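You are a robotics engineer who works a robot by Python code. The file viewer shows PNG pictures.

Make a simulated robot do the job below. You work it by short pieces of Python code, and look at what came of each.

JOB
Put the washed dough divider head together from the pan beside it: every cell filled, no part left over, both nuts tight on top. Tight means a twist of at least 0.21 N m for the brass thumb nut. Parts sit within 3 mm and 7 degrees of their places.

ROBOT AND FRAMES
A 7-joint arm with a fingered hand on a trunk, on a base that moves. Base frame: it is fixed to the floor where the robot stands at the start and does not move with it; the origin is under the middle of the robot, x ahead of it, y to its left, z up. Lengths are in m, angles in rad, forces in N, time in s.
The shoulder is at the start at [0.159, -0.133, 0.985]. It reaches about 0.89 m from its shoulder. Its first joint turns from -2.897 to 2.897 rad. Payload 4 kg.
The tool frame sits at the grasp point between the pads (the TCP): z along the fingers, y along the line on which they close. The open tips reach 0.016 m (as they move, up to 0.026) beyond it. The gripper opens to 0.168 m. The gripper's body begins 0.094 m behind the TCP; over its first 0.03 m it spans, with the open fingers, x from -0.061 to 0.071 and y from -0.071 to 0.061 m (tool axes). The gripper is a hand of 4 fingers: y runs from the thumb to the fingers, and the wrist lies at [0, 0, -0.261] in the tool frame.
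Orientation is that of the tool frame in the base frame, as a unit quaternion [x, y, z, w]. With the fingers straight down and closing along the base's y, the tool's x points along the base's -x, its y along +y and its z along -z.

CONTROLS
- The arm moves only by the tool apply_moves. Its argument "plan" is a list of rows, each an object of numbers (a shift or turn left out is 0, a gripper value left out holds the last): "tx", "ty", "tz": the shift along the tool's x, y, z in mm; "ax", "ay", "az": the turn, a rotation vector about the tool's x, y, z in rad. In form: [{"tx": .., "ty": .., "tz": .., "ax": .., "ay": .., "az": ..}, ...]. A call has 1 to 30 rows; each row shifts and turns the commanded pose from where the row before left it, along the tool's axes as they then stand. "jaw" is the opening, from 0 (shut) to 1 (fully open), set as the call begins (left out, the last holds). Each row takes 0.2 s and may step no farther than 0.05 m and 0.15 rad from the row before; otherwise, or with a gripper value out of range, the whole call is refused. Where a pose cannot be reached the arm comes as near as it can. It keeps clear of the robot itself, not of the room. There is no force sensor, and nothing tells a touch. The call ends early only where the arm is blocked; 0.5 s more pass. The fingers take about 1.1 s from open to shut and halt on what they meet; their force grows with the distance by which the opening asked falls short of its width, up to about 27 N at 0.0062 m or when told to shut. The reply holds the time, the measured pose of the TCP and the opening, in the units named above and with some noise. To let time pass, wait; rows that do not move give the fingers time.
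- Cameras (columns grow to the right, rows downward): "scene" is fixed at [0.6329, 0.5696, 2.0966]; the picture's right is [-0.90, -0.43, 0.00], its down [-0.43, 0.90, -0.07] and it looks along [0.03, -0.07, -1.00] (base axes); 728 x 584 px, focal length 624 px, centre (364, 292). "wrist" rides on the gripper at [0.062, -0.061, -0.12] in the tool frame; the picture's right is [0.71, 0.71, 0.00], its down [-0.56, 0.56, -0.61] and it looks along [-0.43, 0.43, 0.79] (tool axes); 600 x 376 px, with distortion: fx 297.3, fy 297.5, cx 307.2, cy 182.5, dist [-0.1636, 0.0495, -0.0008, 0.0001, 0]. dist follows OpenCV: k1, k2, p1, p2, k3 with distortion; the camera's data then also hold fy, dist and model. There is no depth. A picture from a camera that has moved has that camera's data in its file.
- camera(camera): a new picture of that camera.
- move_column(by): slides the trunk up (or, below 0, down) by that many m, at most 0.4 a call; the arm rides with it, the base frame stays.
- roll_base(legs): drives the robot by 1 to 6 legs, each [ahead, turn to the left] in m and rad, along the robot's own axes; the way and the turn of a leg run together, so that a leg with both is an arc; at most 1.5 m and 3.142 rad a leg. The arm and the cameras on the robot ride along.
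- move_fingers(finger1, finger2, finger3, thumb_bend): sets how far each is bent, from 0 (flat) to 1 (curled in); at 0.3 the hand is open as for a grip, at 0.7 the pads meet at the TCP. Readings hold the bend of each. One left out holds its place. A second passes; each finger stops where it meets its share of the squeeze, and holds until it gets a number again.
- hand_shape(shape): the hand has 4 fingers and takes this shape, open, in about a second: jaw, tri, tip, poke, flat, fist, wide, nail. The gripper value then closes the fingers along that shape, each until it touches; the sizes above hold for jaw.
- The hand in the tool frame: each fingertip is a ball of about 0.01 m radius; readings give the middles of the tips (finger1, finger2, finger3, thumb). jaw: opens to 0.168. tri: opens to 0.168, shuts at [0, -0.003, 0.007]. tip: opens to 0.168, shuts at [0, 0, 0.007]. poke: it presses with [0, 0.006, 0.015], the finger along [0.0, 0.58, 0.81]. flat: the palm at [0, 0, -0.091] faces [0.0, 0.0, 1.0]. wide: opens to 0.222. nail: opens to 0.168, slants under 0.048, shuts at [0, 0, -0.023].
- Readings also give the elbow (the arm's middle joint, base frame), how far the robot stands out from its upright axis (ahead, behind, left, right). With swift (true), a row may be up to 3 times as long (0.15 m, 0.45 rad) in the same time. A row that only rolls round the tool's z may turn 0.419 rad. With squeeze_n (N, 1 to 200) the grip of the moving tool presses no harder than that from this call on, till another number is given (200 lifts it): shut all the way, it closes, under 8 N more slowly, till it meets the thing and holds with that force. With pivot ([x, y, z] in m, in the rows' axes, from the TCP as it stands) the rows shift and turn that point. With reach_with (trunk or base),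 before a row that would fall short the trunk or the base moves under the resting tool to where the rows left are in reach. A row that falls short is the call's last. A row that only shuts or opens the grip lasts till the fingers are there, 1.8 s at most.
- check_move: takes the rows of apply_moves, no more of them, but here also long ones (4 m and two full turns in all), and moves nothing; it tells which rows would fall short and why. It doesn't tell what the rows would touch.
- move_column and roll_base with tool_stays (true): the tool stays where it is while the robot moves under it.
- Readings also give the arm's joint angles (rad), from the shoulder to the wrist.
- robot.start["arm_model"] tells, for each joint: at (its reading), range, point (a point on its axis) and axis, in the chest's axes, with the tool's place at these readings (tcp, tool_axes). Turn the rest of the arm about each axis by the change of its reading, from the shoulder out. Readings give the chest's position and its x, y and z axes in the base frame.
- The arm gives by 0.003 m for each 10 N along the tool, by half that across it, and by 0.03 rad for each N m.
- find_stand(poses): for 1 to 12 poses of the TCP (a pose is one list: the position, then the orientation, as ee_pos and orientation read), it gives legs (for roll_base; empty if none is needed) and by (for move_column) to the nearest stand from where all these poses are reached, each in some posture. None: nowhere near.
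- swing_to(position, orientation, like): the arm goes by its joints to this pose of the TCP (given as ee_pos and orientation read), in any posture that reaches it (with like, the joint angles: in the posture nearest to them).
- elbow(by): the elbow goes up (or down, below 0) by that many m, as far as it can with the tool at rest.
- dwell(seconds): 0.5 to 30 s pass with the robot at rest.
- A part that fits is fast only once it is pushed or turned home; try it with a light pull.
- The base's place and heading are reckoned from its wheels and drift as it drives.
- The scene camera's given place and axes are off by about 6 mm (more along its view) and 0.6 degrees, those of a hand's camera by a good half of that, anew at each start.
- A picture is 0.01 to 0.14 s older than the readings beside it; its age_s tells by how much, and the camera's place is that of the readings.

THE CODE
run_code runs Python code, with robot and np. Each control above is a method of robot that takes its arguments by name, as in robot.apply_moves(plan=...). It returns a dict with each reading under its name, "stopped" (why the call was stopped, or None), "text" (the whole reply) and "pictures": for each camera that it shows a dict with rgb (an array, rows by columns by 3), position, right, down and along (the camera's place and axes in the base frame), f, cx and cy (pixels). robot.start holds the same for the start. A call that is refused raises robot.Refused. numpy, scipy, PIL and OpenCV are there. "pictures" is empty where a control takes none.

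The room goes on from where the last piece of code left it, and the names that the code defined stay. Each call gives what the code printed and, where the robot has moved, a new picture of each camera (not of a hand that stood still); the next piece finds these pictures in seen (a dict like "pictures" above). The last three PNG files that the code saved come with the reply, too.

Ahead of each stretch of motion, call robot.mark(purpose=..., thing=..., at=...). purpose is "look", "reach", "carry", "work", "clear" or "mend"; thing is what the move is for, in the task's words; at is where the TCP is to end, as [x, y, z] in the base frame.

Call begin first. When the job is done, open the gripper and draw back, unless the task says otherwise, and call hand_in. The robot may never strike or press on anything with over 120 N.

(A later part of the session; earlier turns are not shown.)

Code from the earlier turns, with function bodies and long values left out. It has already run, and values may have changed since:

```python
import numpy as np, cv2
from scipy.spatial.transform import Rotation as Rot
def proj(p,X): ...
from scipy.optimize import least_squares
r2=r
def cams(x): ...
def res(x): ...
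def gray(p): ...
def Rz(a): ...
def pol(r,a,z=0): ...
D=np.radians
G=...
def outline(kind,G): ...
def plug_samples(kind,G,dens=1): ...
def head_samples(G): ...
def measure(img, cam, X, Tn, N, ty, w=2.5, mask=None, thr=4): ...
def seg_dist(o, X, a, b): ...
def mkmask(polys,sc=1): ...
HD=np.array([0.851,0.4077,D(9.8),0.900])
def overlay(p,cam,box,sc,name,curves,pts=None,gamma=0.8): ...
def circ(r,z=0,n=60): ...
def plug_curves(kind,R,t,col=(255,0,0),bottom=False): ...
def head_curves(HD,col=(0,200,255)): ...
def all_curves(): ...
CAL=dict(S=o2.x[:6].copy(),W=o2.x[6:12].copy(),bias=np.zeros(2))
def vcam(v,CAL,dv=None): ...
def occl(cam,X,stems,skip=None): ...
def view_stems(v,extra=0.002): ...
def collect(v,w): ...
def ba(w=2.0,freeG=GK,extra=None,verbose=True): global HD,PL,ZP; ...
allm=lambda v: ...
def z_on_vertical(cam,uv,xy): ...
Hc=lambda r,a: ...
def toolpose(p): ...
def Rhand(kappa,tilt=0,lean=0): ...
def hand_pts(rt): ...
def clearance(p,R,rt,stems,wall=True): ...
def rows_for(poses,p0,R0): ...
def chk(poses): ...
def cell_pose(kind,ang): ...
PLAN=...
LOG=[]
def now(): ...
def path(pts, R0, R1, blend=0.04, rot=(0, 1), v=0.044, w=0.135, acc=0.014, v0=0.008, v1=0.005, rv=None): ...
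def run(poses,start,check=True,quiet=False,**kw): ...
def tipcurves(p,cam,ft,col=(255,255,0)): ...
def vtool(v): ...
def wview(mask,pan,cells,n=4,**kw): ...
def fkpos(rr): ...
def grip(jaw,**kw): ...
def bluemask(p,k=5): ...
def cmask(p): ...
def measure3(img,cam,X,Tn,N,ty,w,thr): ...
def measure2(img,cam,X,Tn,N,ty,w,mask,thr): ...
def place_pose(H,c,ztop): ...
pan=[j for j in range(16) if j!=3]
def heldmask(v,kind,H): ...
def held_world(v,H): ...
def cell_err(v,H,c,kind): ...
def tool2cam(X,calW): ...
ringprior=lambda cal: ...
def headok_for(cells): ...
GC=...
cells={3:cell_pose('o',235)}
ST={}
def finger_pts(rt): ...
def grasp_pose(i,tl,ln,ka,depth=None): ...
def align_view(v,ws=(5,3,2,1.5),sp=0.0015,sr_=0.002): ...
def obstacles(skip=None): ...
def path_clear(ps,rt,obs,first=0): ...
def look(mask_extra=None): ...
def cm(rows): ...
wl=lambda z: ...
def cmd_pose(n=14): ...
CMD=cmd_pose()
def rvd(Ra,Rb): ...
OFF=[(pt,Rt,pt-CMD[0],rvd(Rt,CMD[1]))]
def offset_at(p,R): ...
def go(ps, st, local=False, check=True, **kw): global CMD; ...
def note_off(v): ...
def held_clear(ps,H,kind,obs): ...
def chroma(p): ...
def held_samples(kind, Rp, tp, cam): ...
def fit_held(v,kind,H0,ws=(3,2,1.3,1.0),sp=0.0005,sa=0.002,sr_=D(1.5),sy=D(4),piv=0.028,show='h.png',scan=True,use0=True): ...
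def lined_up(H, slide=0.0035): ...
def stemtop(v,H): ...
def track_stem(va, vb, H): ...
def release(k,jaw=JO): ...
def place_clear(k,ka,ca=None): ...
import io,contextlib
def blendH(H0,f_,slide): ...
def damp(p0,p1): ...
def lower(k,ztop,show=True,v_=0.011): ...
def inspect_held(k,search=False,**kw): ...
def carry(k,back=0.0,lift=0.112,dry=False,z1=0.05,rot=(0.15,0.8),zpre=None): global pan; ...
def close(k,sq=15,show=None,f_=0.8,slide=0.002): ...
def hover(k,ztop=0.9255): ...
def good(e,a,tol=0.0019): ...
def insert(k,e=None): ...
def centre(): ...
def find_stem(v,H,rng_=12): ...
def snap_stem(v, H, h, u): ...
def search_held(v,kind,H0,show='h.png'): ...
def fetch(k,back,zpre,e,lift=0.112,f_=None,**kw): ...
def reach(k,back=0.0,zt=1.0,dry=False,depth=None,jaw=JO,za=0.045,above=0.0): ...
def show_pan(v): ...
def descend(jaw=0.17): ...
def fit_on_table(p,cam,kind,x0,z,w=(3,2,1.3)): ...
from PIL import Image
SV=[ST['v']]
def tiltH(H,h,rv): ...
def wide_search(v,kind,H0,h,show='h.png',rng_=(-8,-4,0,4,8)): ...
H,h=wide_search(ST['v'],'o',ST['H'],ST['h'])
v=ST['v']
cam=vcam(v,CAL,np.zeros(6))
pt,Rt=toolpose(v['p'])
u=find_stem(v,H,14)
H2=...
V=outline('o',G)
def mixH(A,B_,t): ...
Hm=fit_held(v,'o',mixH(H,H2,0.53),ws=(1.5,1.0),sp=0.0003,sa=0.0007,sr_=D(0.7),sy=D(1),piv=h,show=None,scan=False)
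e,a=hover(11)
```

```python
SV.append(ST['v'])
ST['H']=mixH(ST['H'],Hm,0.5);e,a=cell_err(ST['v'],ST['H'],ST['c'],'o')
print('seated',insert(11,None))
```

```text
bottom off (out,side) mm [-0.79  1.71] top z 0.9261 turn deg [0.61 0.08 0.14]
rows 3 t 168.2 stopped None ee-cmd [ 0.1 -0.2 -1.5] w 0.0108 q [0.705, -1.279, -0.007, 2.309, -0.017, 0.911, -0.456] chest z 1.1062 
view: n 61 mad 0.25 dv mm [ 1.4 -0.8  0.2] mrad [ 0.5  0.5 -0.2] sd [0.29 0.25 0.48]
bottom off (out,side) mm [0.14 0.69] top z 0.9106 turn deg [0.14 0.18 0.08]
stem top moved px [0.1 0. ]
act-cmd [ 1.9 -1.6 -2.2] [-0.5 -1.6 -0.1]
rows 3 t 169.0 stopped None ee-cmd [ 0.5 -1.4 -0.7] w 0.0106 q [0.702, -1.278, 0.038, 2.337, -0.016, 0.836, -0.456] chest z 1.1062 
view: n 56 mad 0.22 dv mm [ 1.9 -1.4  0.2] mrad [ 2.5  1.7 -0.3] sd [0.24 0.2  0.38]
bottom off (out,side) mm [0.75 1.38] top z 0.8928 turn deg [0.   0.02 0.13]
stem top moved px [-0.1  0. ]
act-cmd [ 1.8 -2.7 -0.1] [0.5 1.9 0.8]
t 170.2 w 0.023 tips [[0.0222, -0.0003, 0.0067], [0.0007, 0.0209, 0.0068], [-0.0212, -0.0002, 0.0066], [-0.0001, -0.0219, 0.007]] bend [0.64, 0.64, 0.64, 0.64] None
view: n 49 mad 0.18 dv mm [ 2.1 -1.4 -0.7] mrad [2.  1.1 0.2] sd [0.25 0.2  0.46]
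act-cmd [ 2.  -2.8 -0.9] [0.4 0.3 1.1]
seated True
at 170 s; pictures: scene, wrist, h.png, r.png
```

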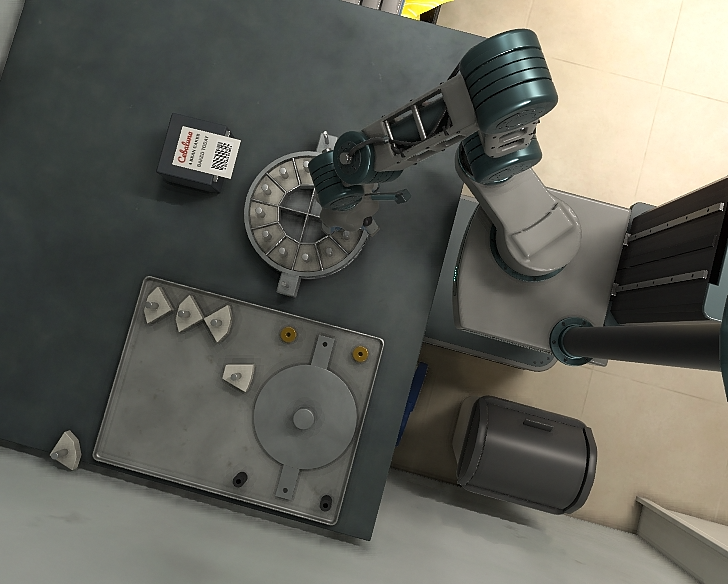

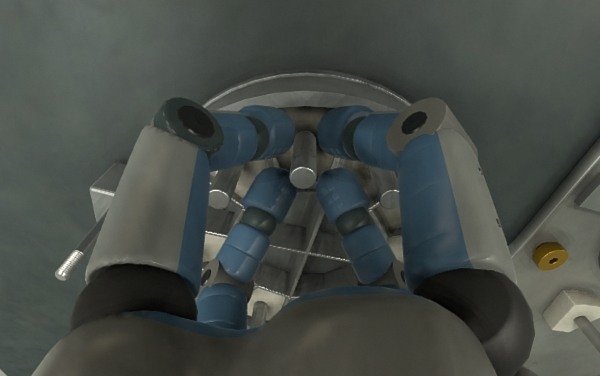

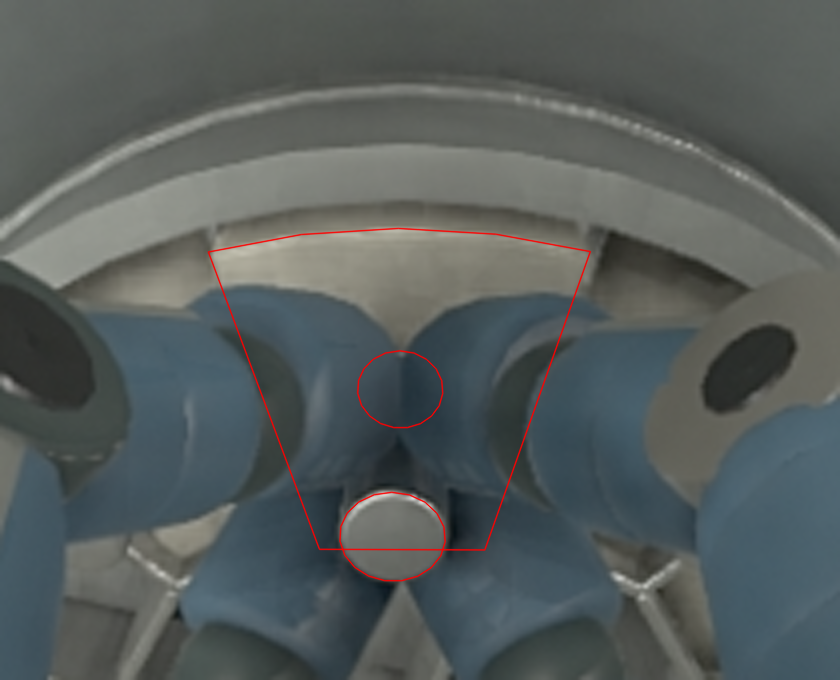

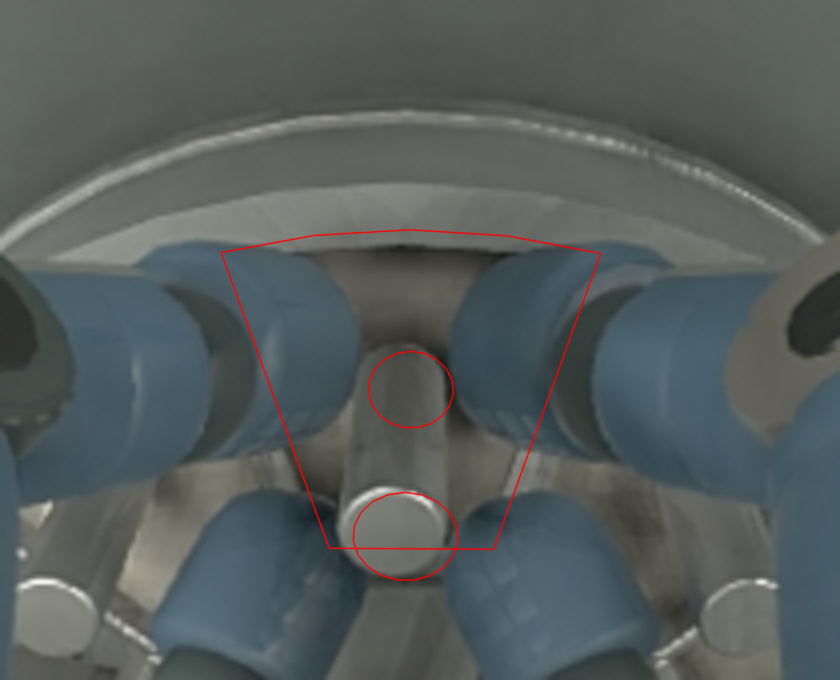

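```python
SV.append(ST['v'])
def search_held2(v,kind,H0,show='h.png'):
    tl=np.degrees(np.arccos(np.clip(-H0[0][2,2],-1,1)))
    H,h=search_held0(v,kind,H0,show)
    if v['hq'][0]<0.58*v['hq'][1]: H,h=wide_search(v,kind,H,h,show,(-6,-3,0,3,6))
    return H,h
search_held0=search_held;search_held=search_held2
e=reach(12,back=0.0,above=0.0,zt=0.98);SV.append(ST['v'])
r=fetch(12,0.0,None,e,lift=0.110,rot=(0.12,0.78)) if ST['v']['q'][0]>15 else None; print(LOG[-1]['gripper_width'])
```

```text
clear [0.0071 0.1908 0.899 ] rows 14
rows 14 t 173.4 stopped None ee-cmd [-0.3 -0.1 -2.5] w 0.0227 q [-0.063, -0.834, 0.789, 1.229, -0.003, 1.122, 0.117] chest z 1.1076 
view: n 8 mad 0.14 dv mm [ 0.3 -1.3  0.1] mrad [-0.3 -0.1 -0.3] sd [0.64 0.78 1.39]
act-cmd [ 1.5 -2.9 -2.4] [ 1.3  1.9 -3.9]
off target mm [ 0.5 -1.5 -1.4] deg [ 0.12  0.05 -0.22]
0.0227
at 173 s; pictures: scene, wrist, w.png
```

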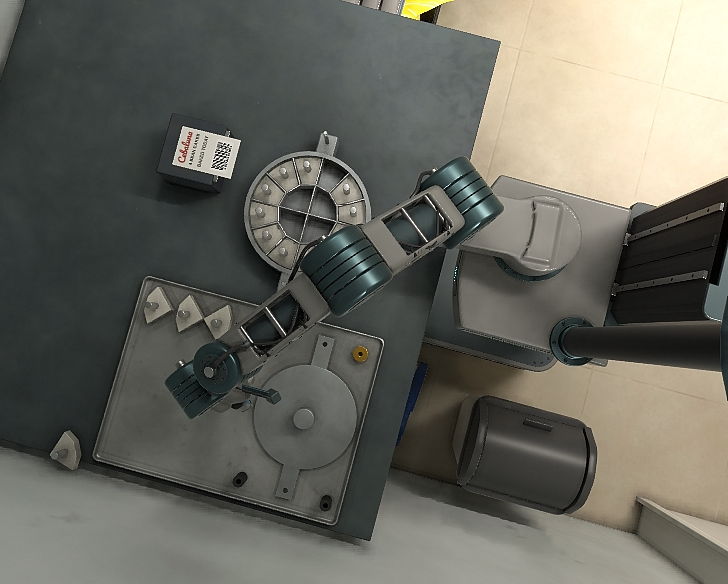

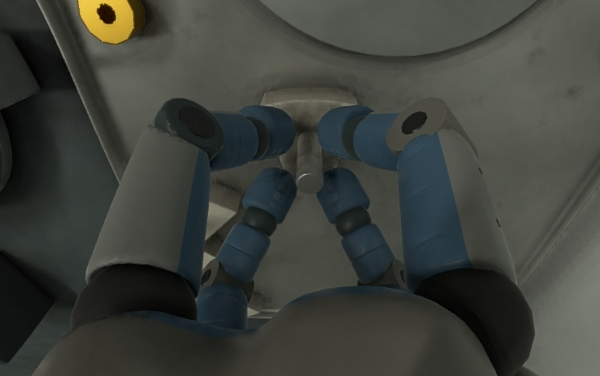

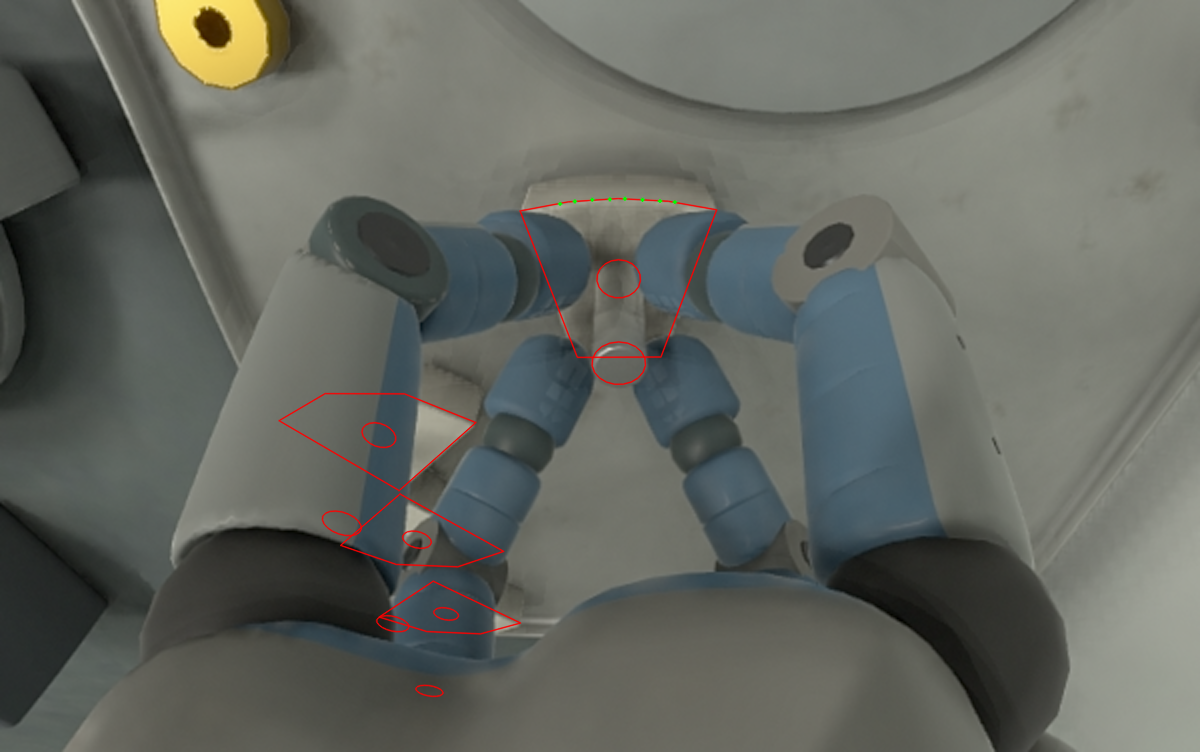

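```python
r=fetch(12,0.0,None,e,lift=0.110,rot=(0.12,0.78)); print(LOG[-1]['gripper_width'])
```

```text
t 174.5 w 0.008 tips [[0.0153, -0.0002, 0.0063], [0.0, 0.0138, 0.0076], [-0.012, 0.0, 0.007], [-0.0004, -0.013, 0.0057]] bend [0.68, 0.68, 0.69, 0.68] None
NO EDGES
ring - stem mm [ 0.4 -1.7] grip height 0.0243
held: score 47/77 n [24, 18, 8, 12, 0] res [0.15, -0.03, -0.16, 0.84, None] mad 0.21 dx mm [ 0.21 -0.62  0.65] deg [ 0.56 -0.41  0.24] sd [0.3  0.11 0.57] [0.29 0.34 0.32]
clear hand [0.0257 0.1929 0.9068] plug 0.0175 rows 18
rows 18 t 178.6 stopped None ee-cmd [ 0.3 -1.7 -0.5] w 0.0082 q [0.874, -1.199, 0.089, 2.129, 0.002, 0.925, -1.763] chest z 1.1076 
stem at [310.  185.6] best [(61.0, 1.0, 0.002), (59.4, 1.0, 0.005), (51.0, 1.0, -0.001)]
held: score 64/78 n [24, 24, 6, 16, 0] res [0.06, -0.02, -0.05, -0.05, None] mad 0.12 dx mm [ 0.19 -0.01  0.28] deg [-0.07  0.18  0.02] sd [0.27 0.09 0.41] [0.24 0.28 0.25]
grip off [ 1.7  1.1 -0.3]
view: n 31 mad 0.15 dv mm [ 0.3  0.3 -0.8] mrad [-0.2 -0.5 -0.5] sd [0.47 0.27 0.52]
axis [-0.031  0.028 -0.999] grip height 0.0223
bottom off (out,side) mm [ 2.44 -1.56] top z 0.9302 turn deg [-0.   -2.47 -0.19]
act-cmd [ 2.  -1.4 -2.9] [-2.8 -3.  -1.1]
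0.0082
at 179 s; pictures: scene, wrist, h.png, w.png
```

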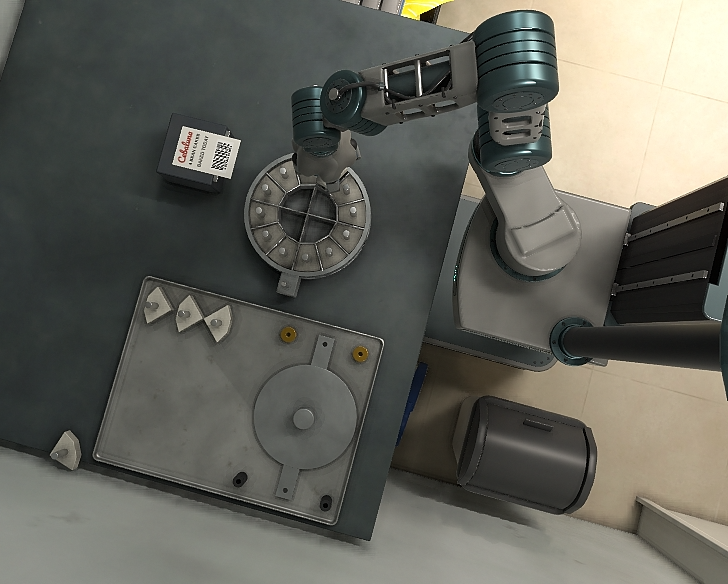

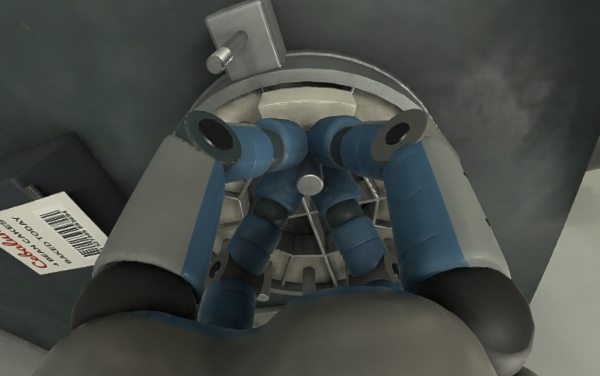

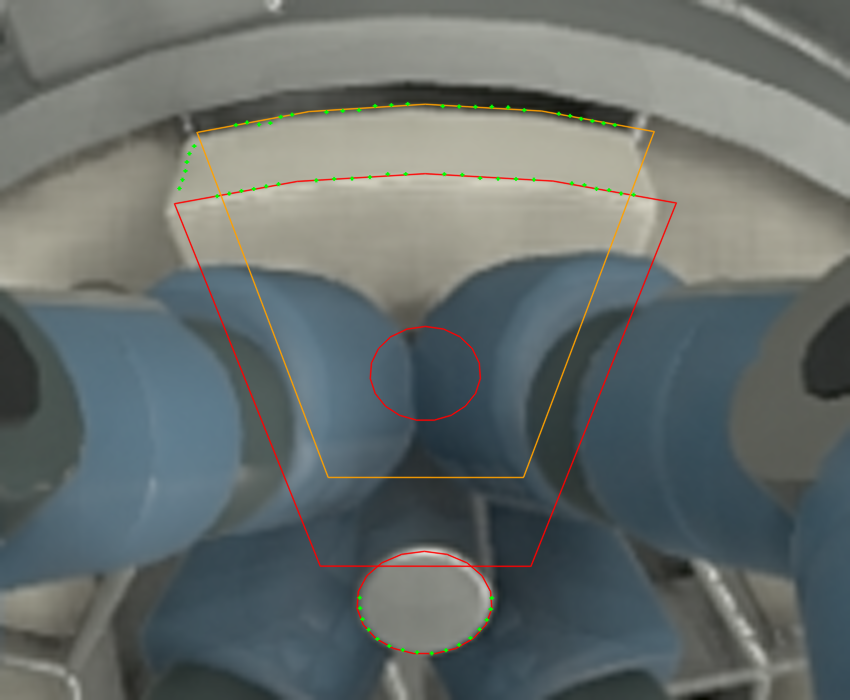

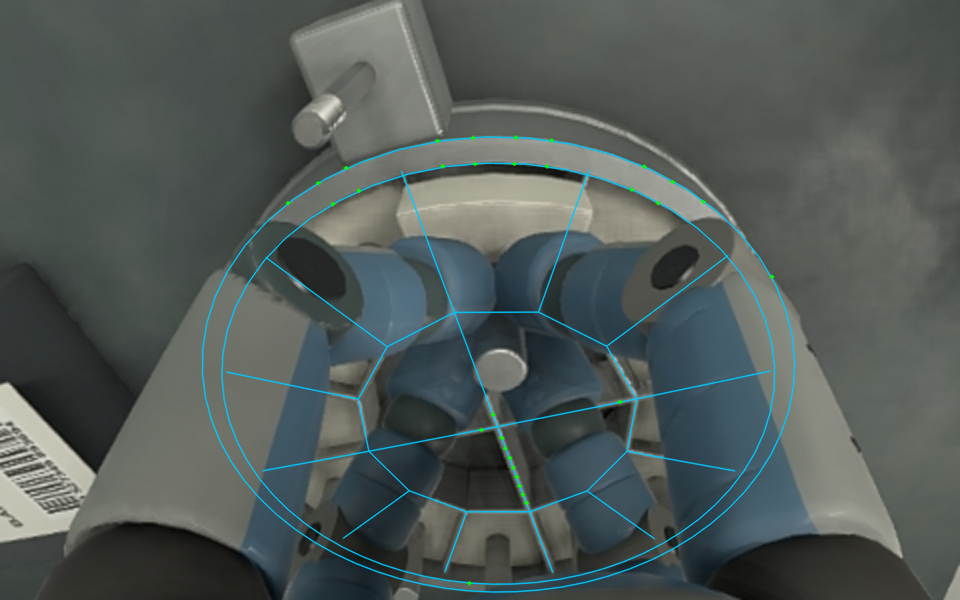

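```python
SV.append(ST['v'])
def side_fix(v,H,dpx):
    # swing the plug about its stem's top so that its outer edge moves dpx pixels to the right
    cam=vcam(v,CAL,np.zeros(6));pt,Rt=toolpose(v['p']);ux=lambda H:proj(cam,pt+Rt@(H[1]+H[0]@[0.0246,0,0]))[0][0]
    H1=tiltH(H,0.04,H[0][:,0]*0.01);return tiltH(H,0.04,H[0][:,0]*0.01*dpx/(ux(H1)-ux(H)))
ST['H']=side_fix(ST['v'],ST['H'],-2.3);e,a=cell_err(ST['v'],ST['H'],ST['c'],'o')
Hk=ST['H']
e,a=hover(12)
print('with the corrected pose');e2,a2=cell_err(ST['v'],Hk,ST['c'],'o')
```

```text
bottom off (out,side) mm [2.45 0.24] top z 0.9303 turn deg [ 1.71 -2.47 -0.15]
clear hand [0.0215 0.616  0.9361] plug 0.0183
rows 2 t 179.5 stopped None ee-cmd [ 1.4 -0.3 -1.4] w 0.0082 q [0.897, -1.159, 0.113, 2.119, -0.084, 0.909, -1.756] chest z 1.1076 
held: score 58/78 n [24, 23, 6, 16, 1] res [0.11, -0.08, -0.16, -0.02, 0.87] mad 0.19 dx mm [ 0.04 -0.41  0.02] deg [-1.06  0.28  0.09] sd [0.21 0.09 0.32] [0.25 0.25 0.27]
view: n 34 mad 0.18 dv mm [-0.1 -1.4 -0.3] mrad [-0.2 -0.9 -0.3] sd [0.46 0.21 0.46]
axis [-0.019  0.032 -0.999] grip height 0.0223
bottom off (out,side) mm [-0.06 -1.15] top z 0.9263 turn deg [-1.06  0.38 -0.11]
act-cmd [ 2.5 -1.5 -2.1] [-1.1 -3.1 -4.5]
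with the corrected pose
bottom off (out,side) mm [0.11 0.05] top z 0.9263 turn deg [ 0.    0.09 -0.19]
at 180 s; pictures: scene, wrist, h.png, w.png
```

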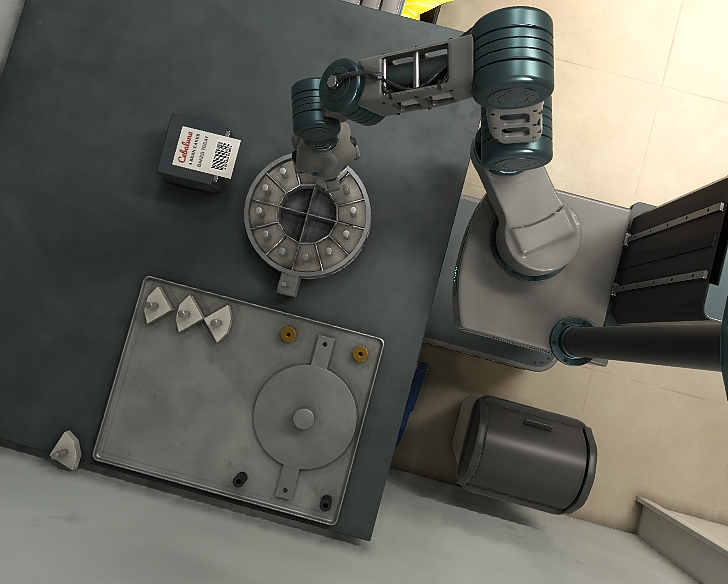

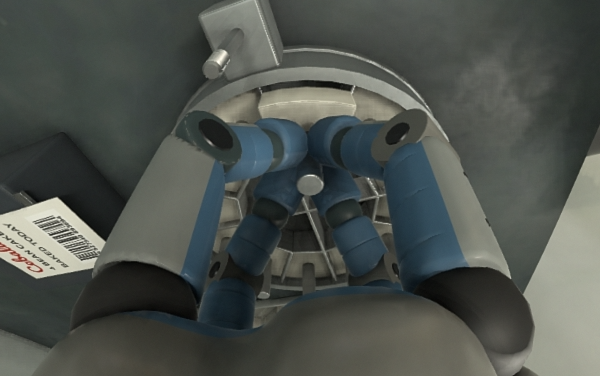

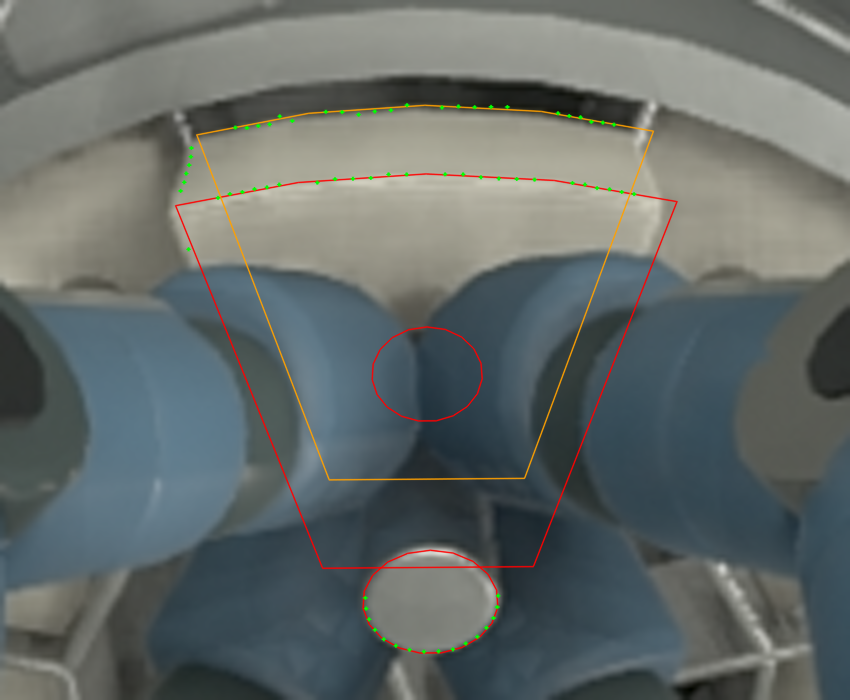

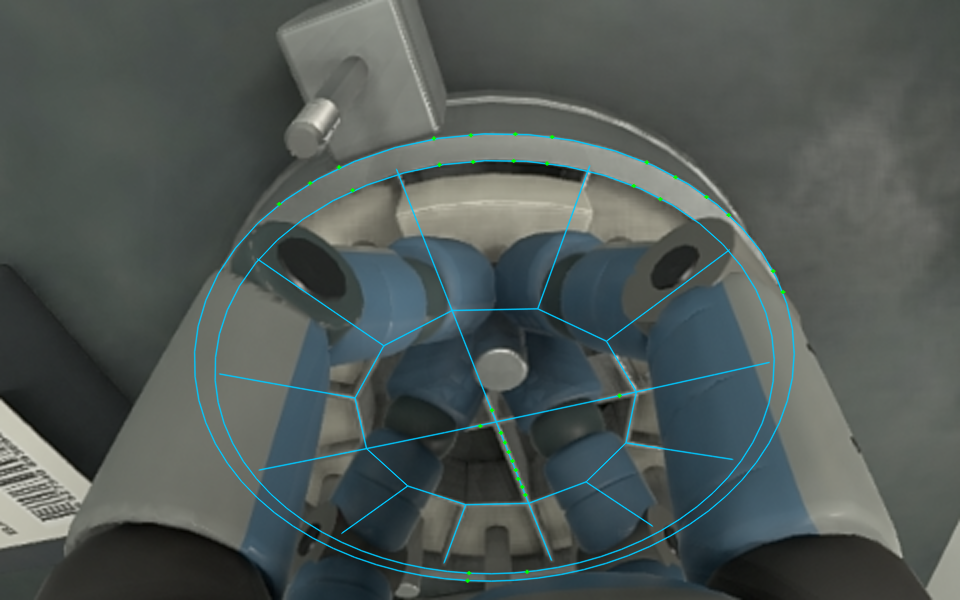

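```python
SV.append(ST['v']);ST['H']=Hk
print('seated',insert(12,e2));SV.append(ST['v'])
for k in (13,14,15): print(k,PLAN[k],[(ka,round(place_clear(k,ka),4)) for ka in range(100,260,15)])
```

```text
rows 5 t 181.0 stopped None ee-cmd [ 2.6 -4.1 12.5] w 0.0116 q [0.894, -1.154, 0.168, 2.142, -0.072, 0.834, -1.773] chest z 1.1065 
view: n 28 mad 0.14 dv mm [-0.4  0.  -0.3] mrad [-0.1 -0.1 -0.4] sd [0.45 0.23 0.5 ]
bottom off (out,side) mm [2.96 2.3 ] top z 0.9043 turn deg [ 0.09 -0.11 -0.15]
stem top moved px [  4.5 -16.9]
act-cmd [ 4.5 -4.5 11.5] [-3.2 -4.5 -7.2]
CHECK 2
seated False
13 (2, 235, 0, 0, 190) [(100, np.float64(0.012)), (115, np.float64(0.0142)), (130, np.float64(0.0083)), (145, np.float64(0.0059)), (160, np.float64(0.008)), (175, np.float64(0.0137)), (190, np.float64(0.012)), (205, np.float64(0.0142)), (220, np.float64(0.0083)), (235, np.float64(0.0059)), (250, np.float64(0.008))]
14 (1, 55, 0, 0, 145) [(100, np.float64(0.012)), (115, np.float64(0.0138)), (130, np.float64(0.0082)), (145, np.float64(0.0059)), (160, np.float64(0.0082)), (175, np.float64(0.0138)), (190, np.float64(0.012)), (205, np.float64(0.0138)), (220, np.float64(0.0082)), (235, np.float64(0.0059)), (250, np.float64(0.0082))]
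15 (0, -35, 8, 215, 145) [(100, np.float64(0.012)), (115, np.float64(0.0138)), (130, np.float64(0.0082)), (145, np.float64(0.0059)), (160, np.float64(0.0081)), (175, np.float64(0.0138)), (190, np.float64(0.012)), (205, np.float64(0.0138)), (220, np.float64(0.0082)), (235, np.float64(0.0059)), (250, np.float64(0.0081))]
at 181 s; pictures: scene, wrist
```

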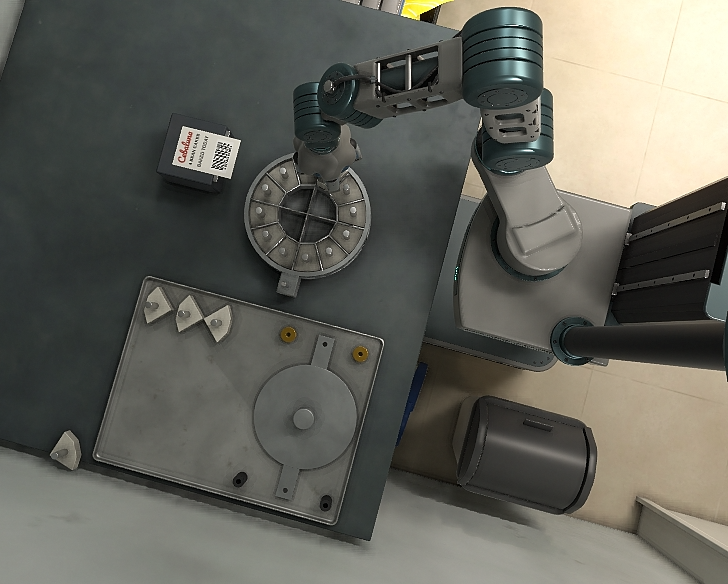

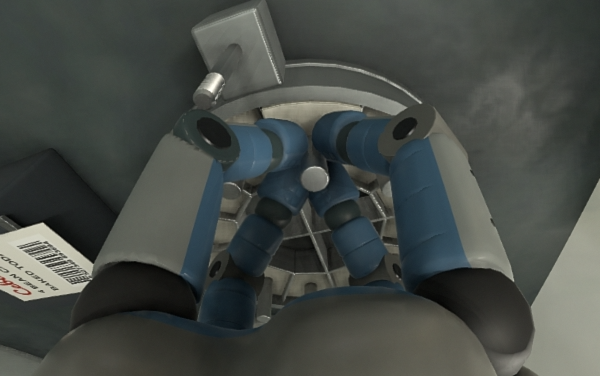

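```python
v=ST['v']
overlay(v['p'],vcam(v,CAL),(190,50,440,250),4,'h.png',[],gamma=0.7)
overlay(v['p'],vcam(v,CAL),(190,50,440,250),4,'w.png',head_curves(HD)+plug_curves('o',Rz(ST['c'][2]),np.r_[ST['c'][:2],0.9167]),gamma=0.7)
print(LOG[-1]['text'])
```

```text
time: 181.0
ee_pos: [0.8453, 0.3196, 0.9338]
orientation: [-0.338, 0.941, 0.025, -0.003]
gripper_width: 0.0116
shape: jaw
bend: [0.66, 0.7, 0.72, 0.67]
fingertips: [[0.0178, -0.0003, 0.0075], [-0.0009, 0.0119, 0.0042], [-0.0082, 0.0006, 0.003], [-0.0003, -0.0124, 0.0051]]
joint angles: [0.894, -1.154, 0.168, 2.142, -0.072, 0.834, -1.773]
elbow: [0.6396, 0.2072, 1.3591]
joints allow a turn about the tool's z of: [5.061, -1.222]
trunk travel left (down, up): [-0.59, 0.0]
robot x, y, heading: [0.3866, 0.2696, 0.171]
stands out: [0.522, 0.262, 0.267, 0.267]
chest position: [0.3837, 0.2713, 1.1065]
chest axes: [[0.9853, 0.1711, 0.0017], [-0.1711, 0.9853, 0.0009], [-0.0015, -0.0012, 1.0]]
at 181 s; pictures: h.png, w.png
```

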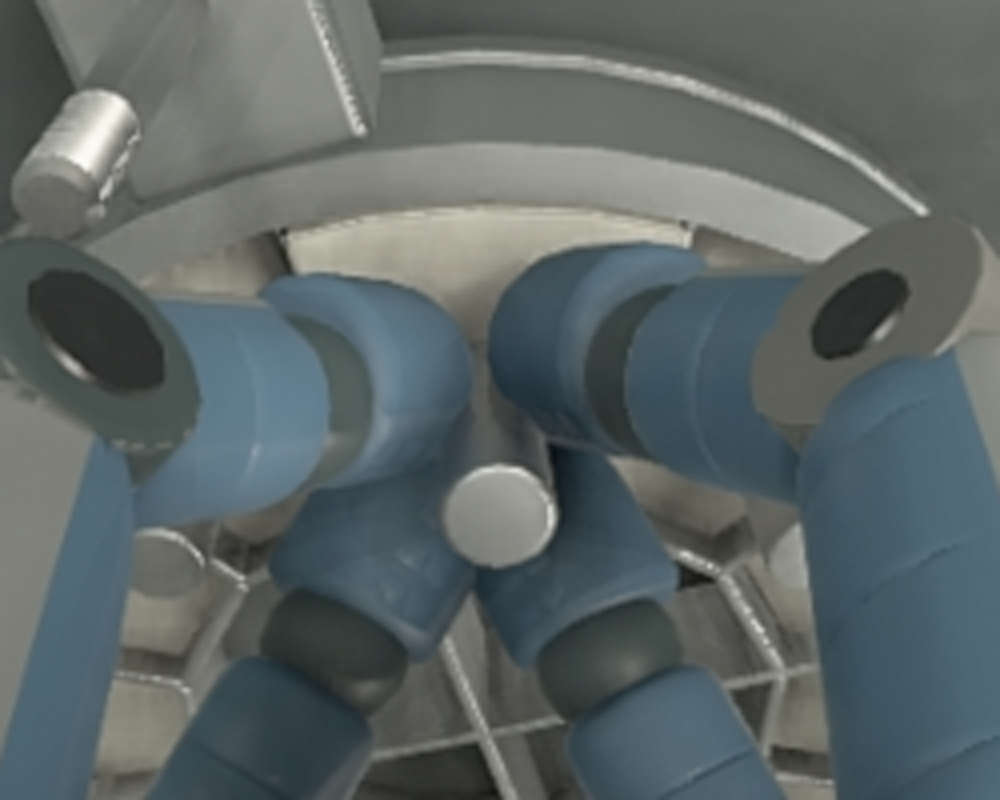

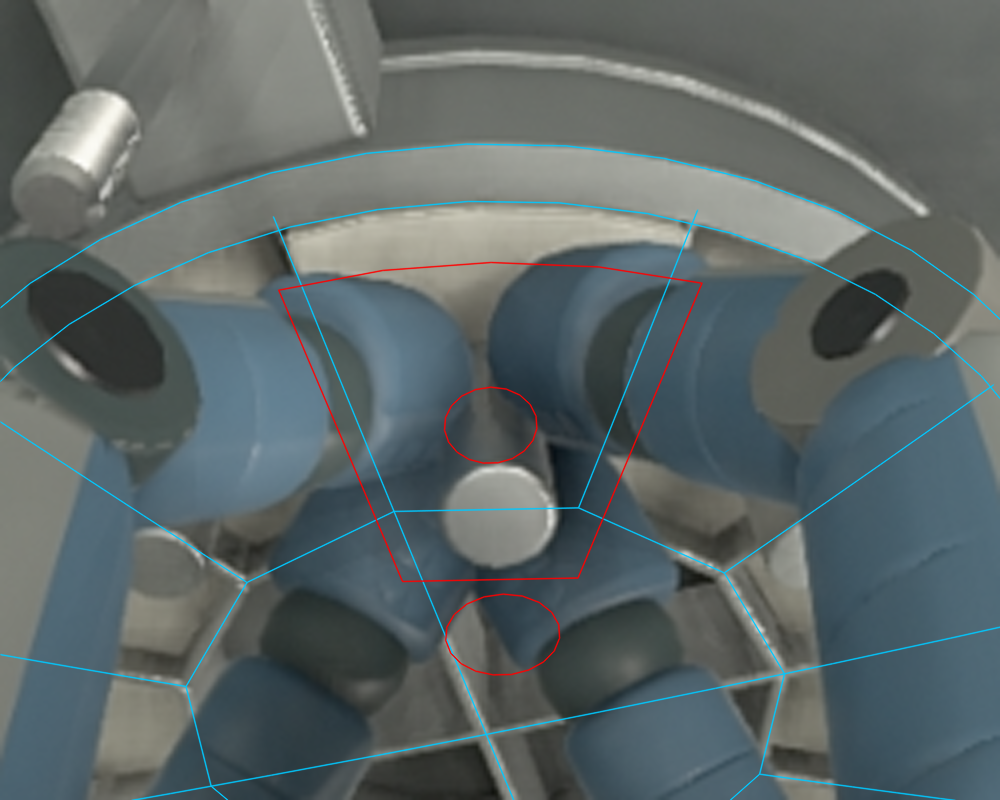

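```python
c=ST['c'];cam=vcam(v,CAL);V=outline('o',G)
obs_top=np.array([190+499/4,50+515/4]);obs=np.array([[190+287/4,50+234/4],[190+490/4,50+208/4],[190+690/4,50+226/4]])
def Wp(x): return Rz(c[2])@Rot.from_rotvec(x[3:]).as_matrix(),np.r_[c[:2],0.9]+Rz(c[2])@x[:3]
def f(x):
    R,t=Wp(x);u=proj(cam,np.r_[[[0,0,0.04]],V[[5,3,1]]]@R.T+t)
    circ_=proj(cam,np.c_[0.0063*np.cos(np.arange(12)*np.pi/6),0.0063*np.sin(np.arange(12)*np.pi/6),np.full(12,0.04)]@R.T+t)
    return np.r_[(u[0]-obs_top)/0.5,(u[1:,1]-obs[:,1])/0.7,(u[[1,3],0]-obs[[0,2],0])/1.5,(np.ptp(circ_[:,1])-103/4)/0.7,(np.ptp(circ_[:,0])-112/4)/0.7,x[3]/0.05,x[5]/0.03]
o_=least_squares(f,[0,0,0.005,0,0.2,0],x_scale=[1e-3]*3+[.02]*3);print(o_.x[:3]*1e3,np.degrees(o_.x[3:]),o_.fun.round(1))
R,t=Wp(o_.x);print((((np.r_[V[[0,3]],V[[0,3]]-[0,0,0.02]])@R.T+t-np.r_[c[:2],0])@Rz(c[2])).round(4))
pt,Rt=vtool(v);print('ring in plug frame',(R.T@(pt+Rt@GC-t)).round(4))
overlay(v['p'],cam,(190,50,440,250),4,'w.png',head_curves(HD)+plug_curves('o',R,t),gamma=0.7)
print('cell inner blade at',G['Ap']-G['rso'],'rim',G['Rin']-G['rso'])
```

```text
[ 2.1661 -0.1683  8.7693] [-0.4216 11.3926  0.3447] [ 0.  -0.1  0.3 -0.7  0.5  0.2 -0.3 -0.6  0.9 -0.1  0.2]
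[[-0.0254 -0.0136  0.9144]
 [ 0.0263 -0.      0.9039]
 [-0.0293 -0.0137  0.8948]
 [ 0.0223 -0.0002  0.8843]]
ring in plug frame [-0.0032  0.0037  0.0176]
cell inner blade at -0.030783910579275604 rim 0.026007582363625492
at 181 s; pictures: w.png
```

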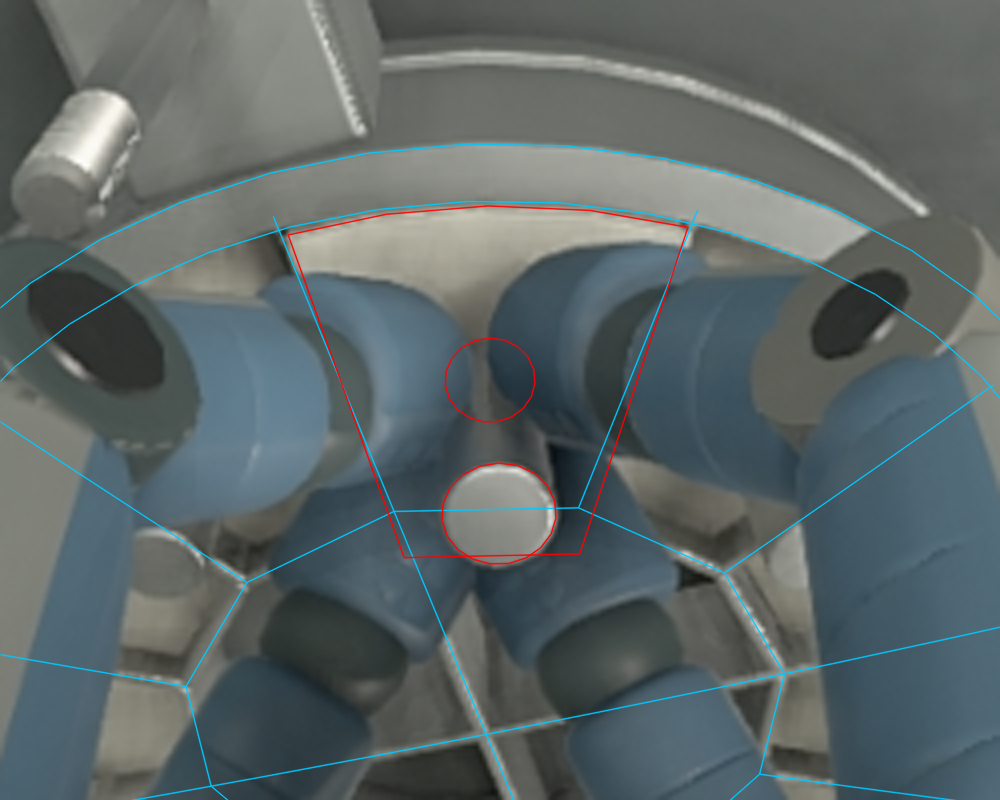

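```python
Hj=(Rt.T@R,Rt.T@(t-pt))
def gocmd(ps,**kw):
    global CMD
    r_=robot.apply_moves(plan=rows_for(ps,*CMD),**kw);LOG.append(r_);CMD=ps[-1]
    ex={k:r_[k] for k in r_ if k not in r2 and not k.startswith('joints allow')}
    print('rows',len(ps),'t',r_['time'],'stopped',r_['stopped'],'ee-cmd',((r_['ee_pos']-CMD[0])*1e3).round(1),'w',r_['gripper_width'],'q',r_['joint angles'],'chest z',r_['chest position'][2],ex or '')
    if r_['stopped'] or ex: CMD=cmd_pose()
    return r_
OFF.pop()
out=Rz(c[2])[:,0]
tgt=CMD[0]+[0,0,0.036]+out*0.001
robot.mark(purpose='mend',thing='outer plug',at=tgt.round(4).tolist())
gocmd(path([CMD[0],CMD[0]+[0,0,0.012]+out*0.002,tgt],CMD[1],CMD[1],blend=0.003,v=0.01,acc=0.005,v0=0.004,v1=0.003))
v=wview(None,pan,cells,n=6)
H,h=wide_search(v,'o',mixH(Hj,Hk,0.3),0.02,rng_=(-6,-3,0,3,6))
v['mask']=cmask(v['p'])|heldmask(v,'o',H);align_view(v);ST.update(v=v,H=H,h=h);e,a=cell_err(v,H,c,'o');print(LOG[-1]['fingertips'])
overlay(v['p'],vcam(v,CAL),(190,50,440,250),4,'w.png',head_curves(HD),gamma=0.7)
```

```text
rows 5 t 182.5 stopped None ee-cmd [-0.7 -1.1 -0.5] w 0.0105 q [0.888, -1.15, 0.103, 2.124, -0.084, 0.922, -1.765] chest z 1.1069 
best [(52.8, 6, -3, [0.131, 0.025]), (52.6, 6, 0, [0.13, 0.025]), (52.1, 3, 0, [0.097, -0.008]), (51.7, 3, 3, [0.095, -0.008]), (51.7, 6, 3, [0.098, -0.006])]
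held: score 60/76 n [24, 23, 6, 16, 0] res [0.13, -0.01, -0.06, 0.01, None] mad 0.17 dx mm [0.06 0.01 0.12] deg [-0.    0.06  0.01] sd [0.26 0.13 0.5 ] [0.25 0.28 0.29]
grip off [ 4.4 -0.2  0.5]
view: n 30 mad 0.21 dv mm [ 0.  -0.1  0.2] mrad [-0.1 -0.9 -0.7] sd [0.47 0.22 0.57]
bottom off (out,side) mm [-0.11 -0.44] top z 0.9323 turn deg [4.67 6.43 1.11]
[[0.0178, -0.0003, 0.0075], [-0.0007, 0.0115, 0.0059], [-0.0069, -0.0003, 0.0044], [-0.0003, -0.0124, 0.0051]]
at 182 s; pictures: scene, wrist, h.png, w.png
```

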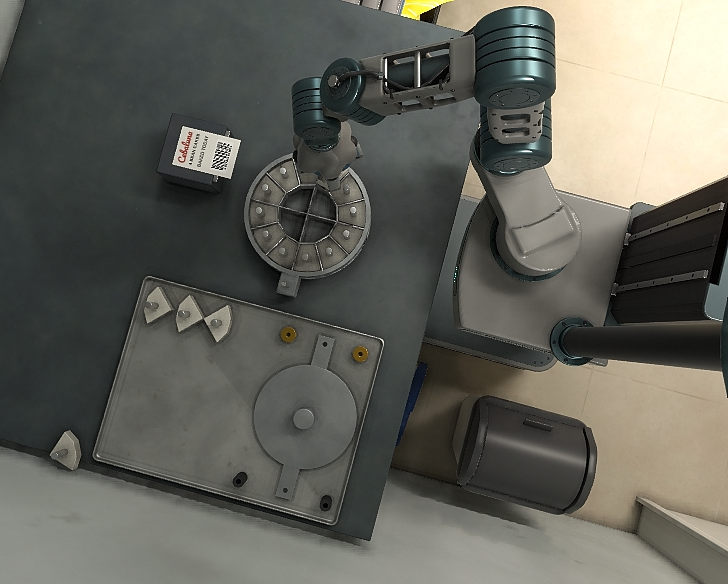

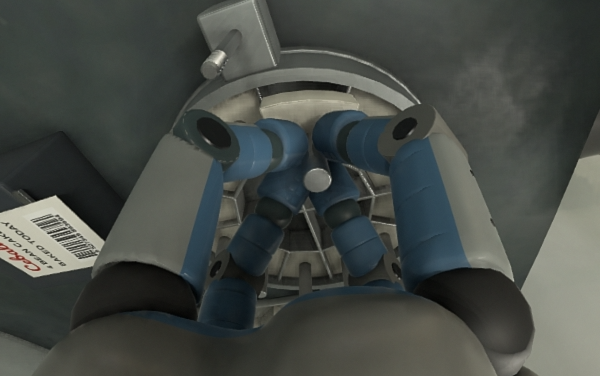

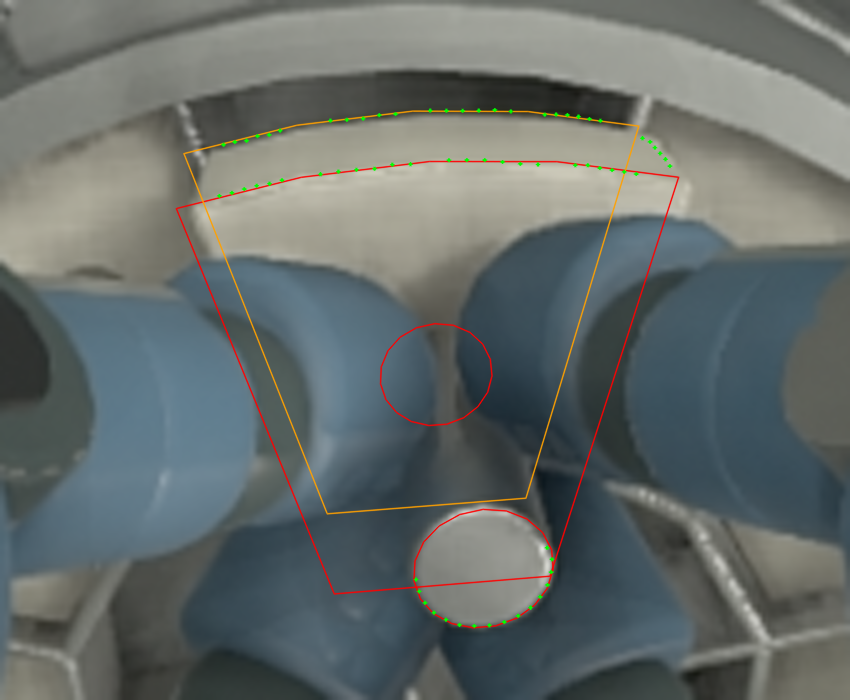

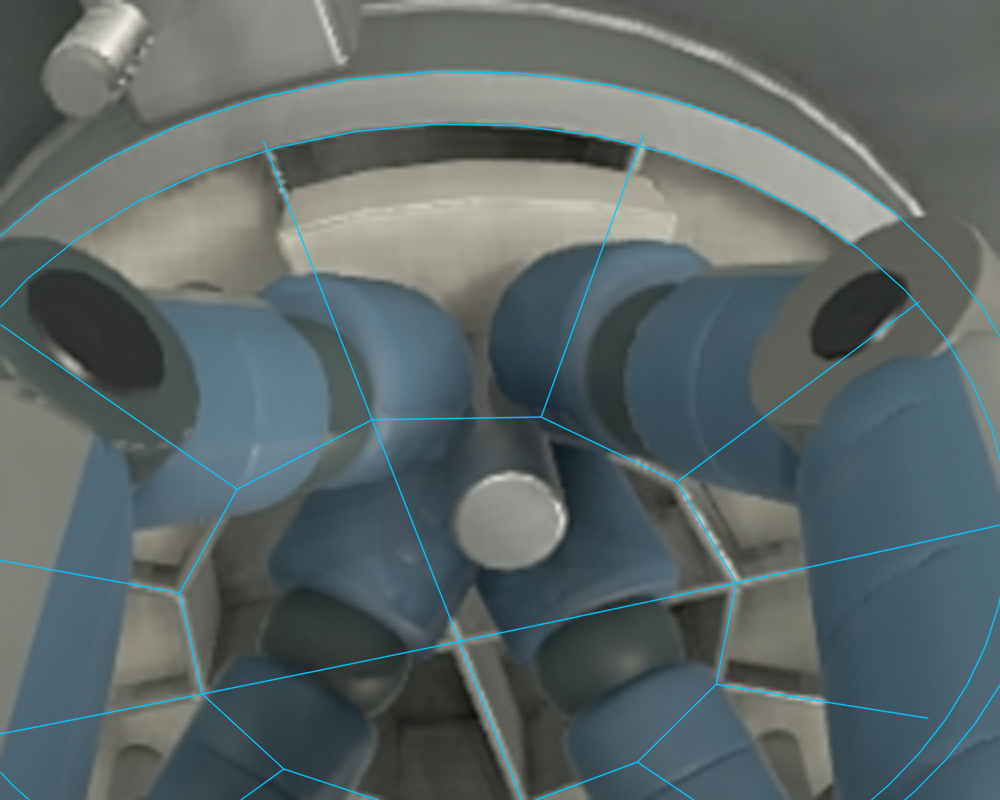

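```python
a=np.asarray(v['p']['rgb'],np.float32)[80:135,245:375];a=cv2.resize(a,None,fx=10,fy=10,interpolation=cv2.INTER_CUBIC)
Image.fromarray(np.clip((a-50)*2.2,0,255).astype(np.uint8)).save('z.png')
```

```text
at 182 s; pictures: z.png
```

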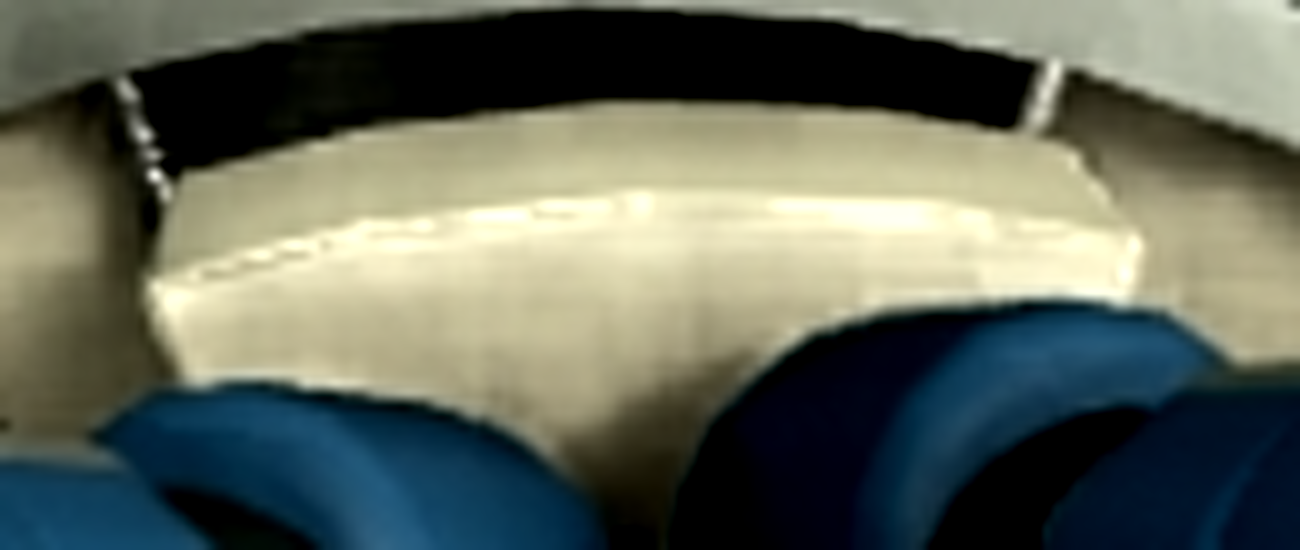

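```python
held_samples0=held_samples;DROP=[False]
def held_samples(kind,Rp,tp,cam):
    o_=held_samples0(kind,Rp,tp,cam)
    if DROP[0]: k=(o_[4]!=2)&(o_[4]!=4);o_=tuple(z[k] for z in o_)
    return o_
def corner_px(v,H):
    cam=vcam(v,CAL,np.zeros(6));pt,Rt=toolpose(v['p']);V=outline('o',G)[[5,1]]
    return proj(cam,(np.r_[V,V-[0,0,G['tv']]]@H[0].T+H[1])@Rt.T+pt)
DROP[0]=True
oc=np.array([[143,285],[1145,235],[178,172],[1075,143]])/10+[245,80]
H=ST['H']
for it in range(3):
    H=side_fix(v,H,(oc-corner_px(v,H))[:,0].mean())
    H=fit_held(v,'o',H,ws=(1.5,1.0),sp=0.0008,sa=0.0015,sr_=D(1.5),sy=D(2),piv=h,show='h.png',scan=False)
    print((oc-corner_px(v,H)).round(1).tolist())
H=side_fix(v,H,(oc-corner_px(v,H))[:,0].mean());h=(GC-H[1])@H[0][:,2];print(h,H[1]+H[0][:,2]*h)
ST.update(H=H,h=h);e,a=cell_err(v,H,c,'o')
c_true=c.copy();ST['c']=c+np.r_[out[:2]*0.0006,0];Hk=H
e,a=hover(12,0.9255)
print('kept pose');e2,a2=cell_err(ST['v'],Hk,ST['c'],'o')
```

```text
held: score 58/64 n [24, 23, 0, 16, 0] res [0.02, 0.02, None, -0.02, None] mad 0.14 dx mm [-0.01 -0.04  0.03] deg [-0.47  0.06 -0.84] sd [0.27 0.31 0.54] [0.9  0.29 0.31]
[[-1.7, 1.7], [-2.2, -0.4], [-1.1, 1.2], [-2.5, 0.8]]
held: score 57/64 n [24, 23, 0, 16, 0] res [0.02, -0.03, None, -0.02, None] mad 0.12 dx mm [ 0.04 -0.29  0.08] deg [-0.73  0.03  0.18] sd [0.27 0.32 0.54] [0.9  0.29 0.3 ]
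[[-0.6, 1.3], [-1.2, -0.1], [0.2, 0.8], [-1.2, 1.1]]
held: score 58/64 n [24, 23, 0, 16, 0] res [-0.01, -0.03, None, -0.03, None] mad 0.12 dx mm [ 0.01 -0.28  0.02] deg [-0.77  0.02 -0.05] sd [0.27 0.31 0.54] [0.89 0.29 0.3 ]
[[-1.0, 1.4], [-1.6, -0.2], [-0.2, 1.0], [-1.7, 1.0]]
0.01844182620297361 [ 0.0054 -0.0007  0.0067]
bottom off (out,side) mm [-0.08 -2.33] top z 0.9324 turn deg [2.71 6.53 0.5 ]
clear hand [0.0167 0.5953 0.9314] plug 0.0168
rows 3 t 183.4 stopped None ee-cmd [ 1.7  0.2 -1.3] w 0.0105 q [0.86, -1.199, 0.216, 2.012, 0.023, 1.016, -1.763] chest z 1.1064 
held: score 58/64 n [24, 24, 0, 16, 0] res [0.05, -0.04, None, 0.01, None] mad 0.16 dx mm [ 0.08 -0.07  0.13] deg [-0.11  0.08  0.  ] sd [0.18 0.2  0.37] [0.6  0.22 0.25]
view: n 31 mad 0.18 dv mm [ 0.5 -1.1 -0.4] mrad [-0.6 -0.6 -0.8] sd [0.46 0.29 0.47]
axis [ 0.108 -0.003 -0.994] grip height 0.0183
bottom off (out,side) mm [-0.55  1.16] top z 0.9232 turn deg [-0.2   0.49 -0.02]
act-cmd [ 2.8 -0.9 -2.3] [ 2.6  0.9 -0.9]
kept pose
bottom off (out,side) mm [-0.57  1.31] top z 0.9231 turn deg [-0.09  0.41 -0.02]
at 183 s; pictures: scene, wrist, h.png, w.png
```

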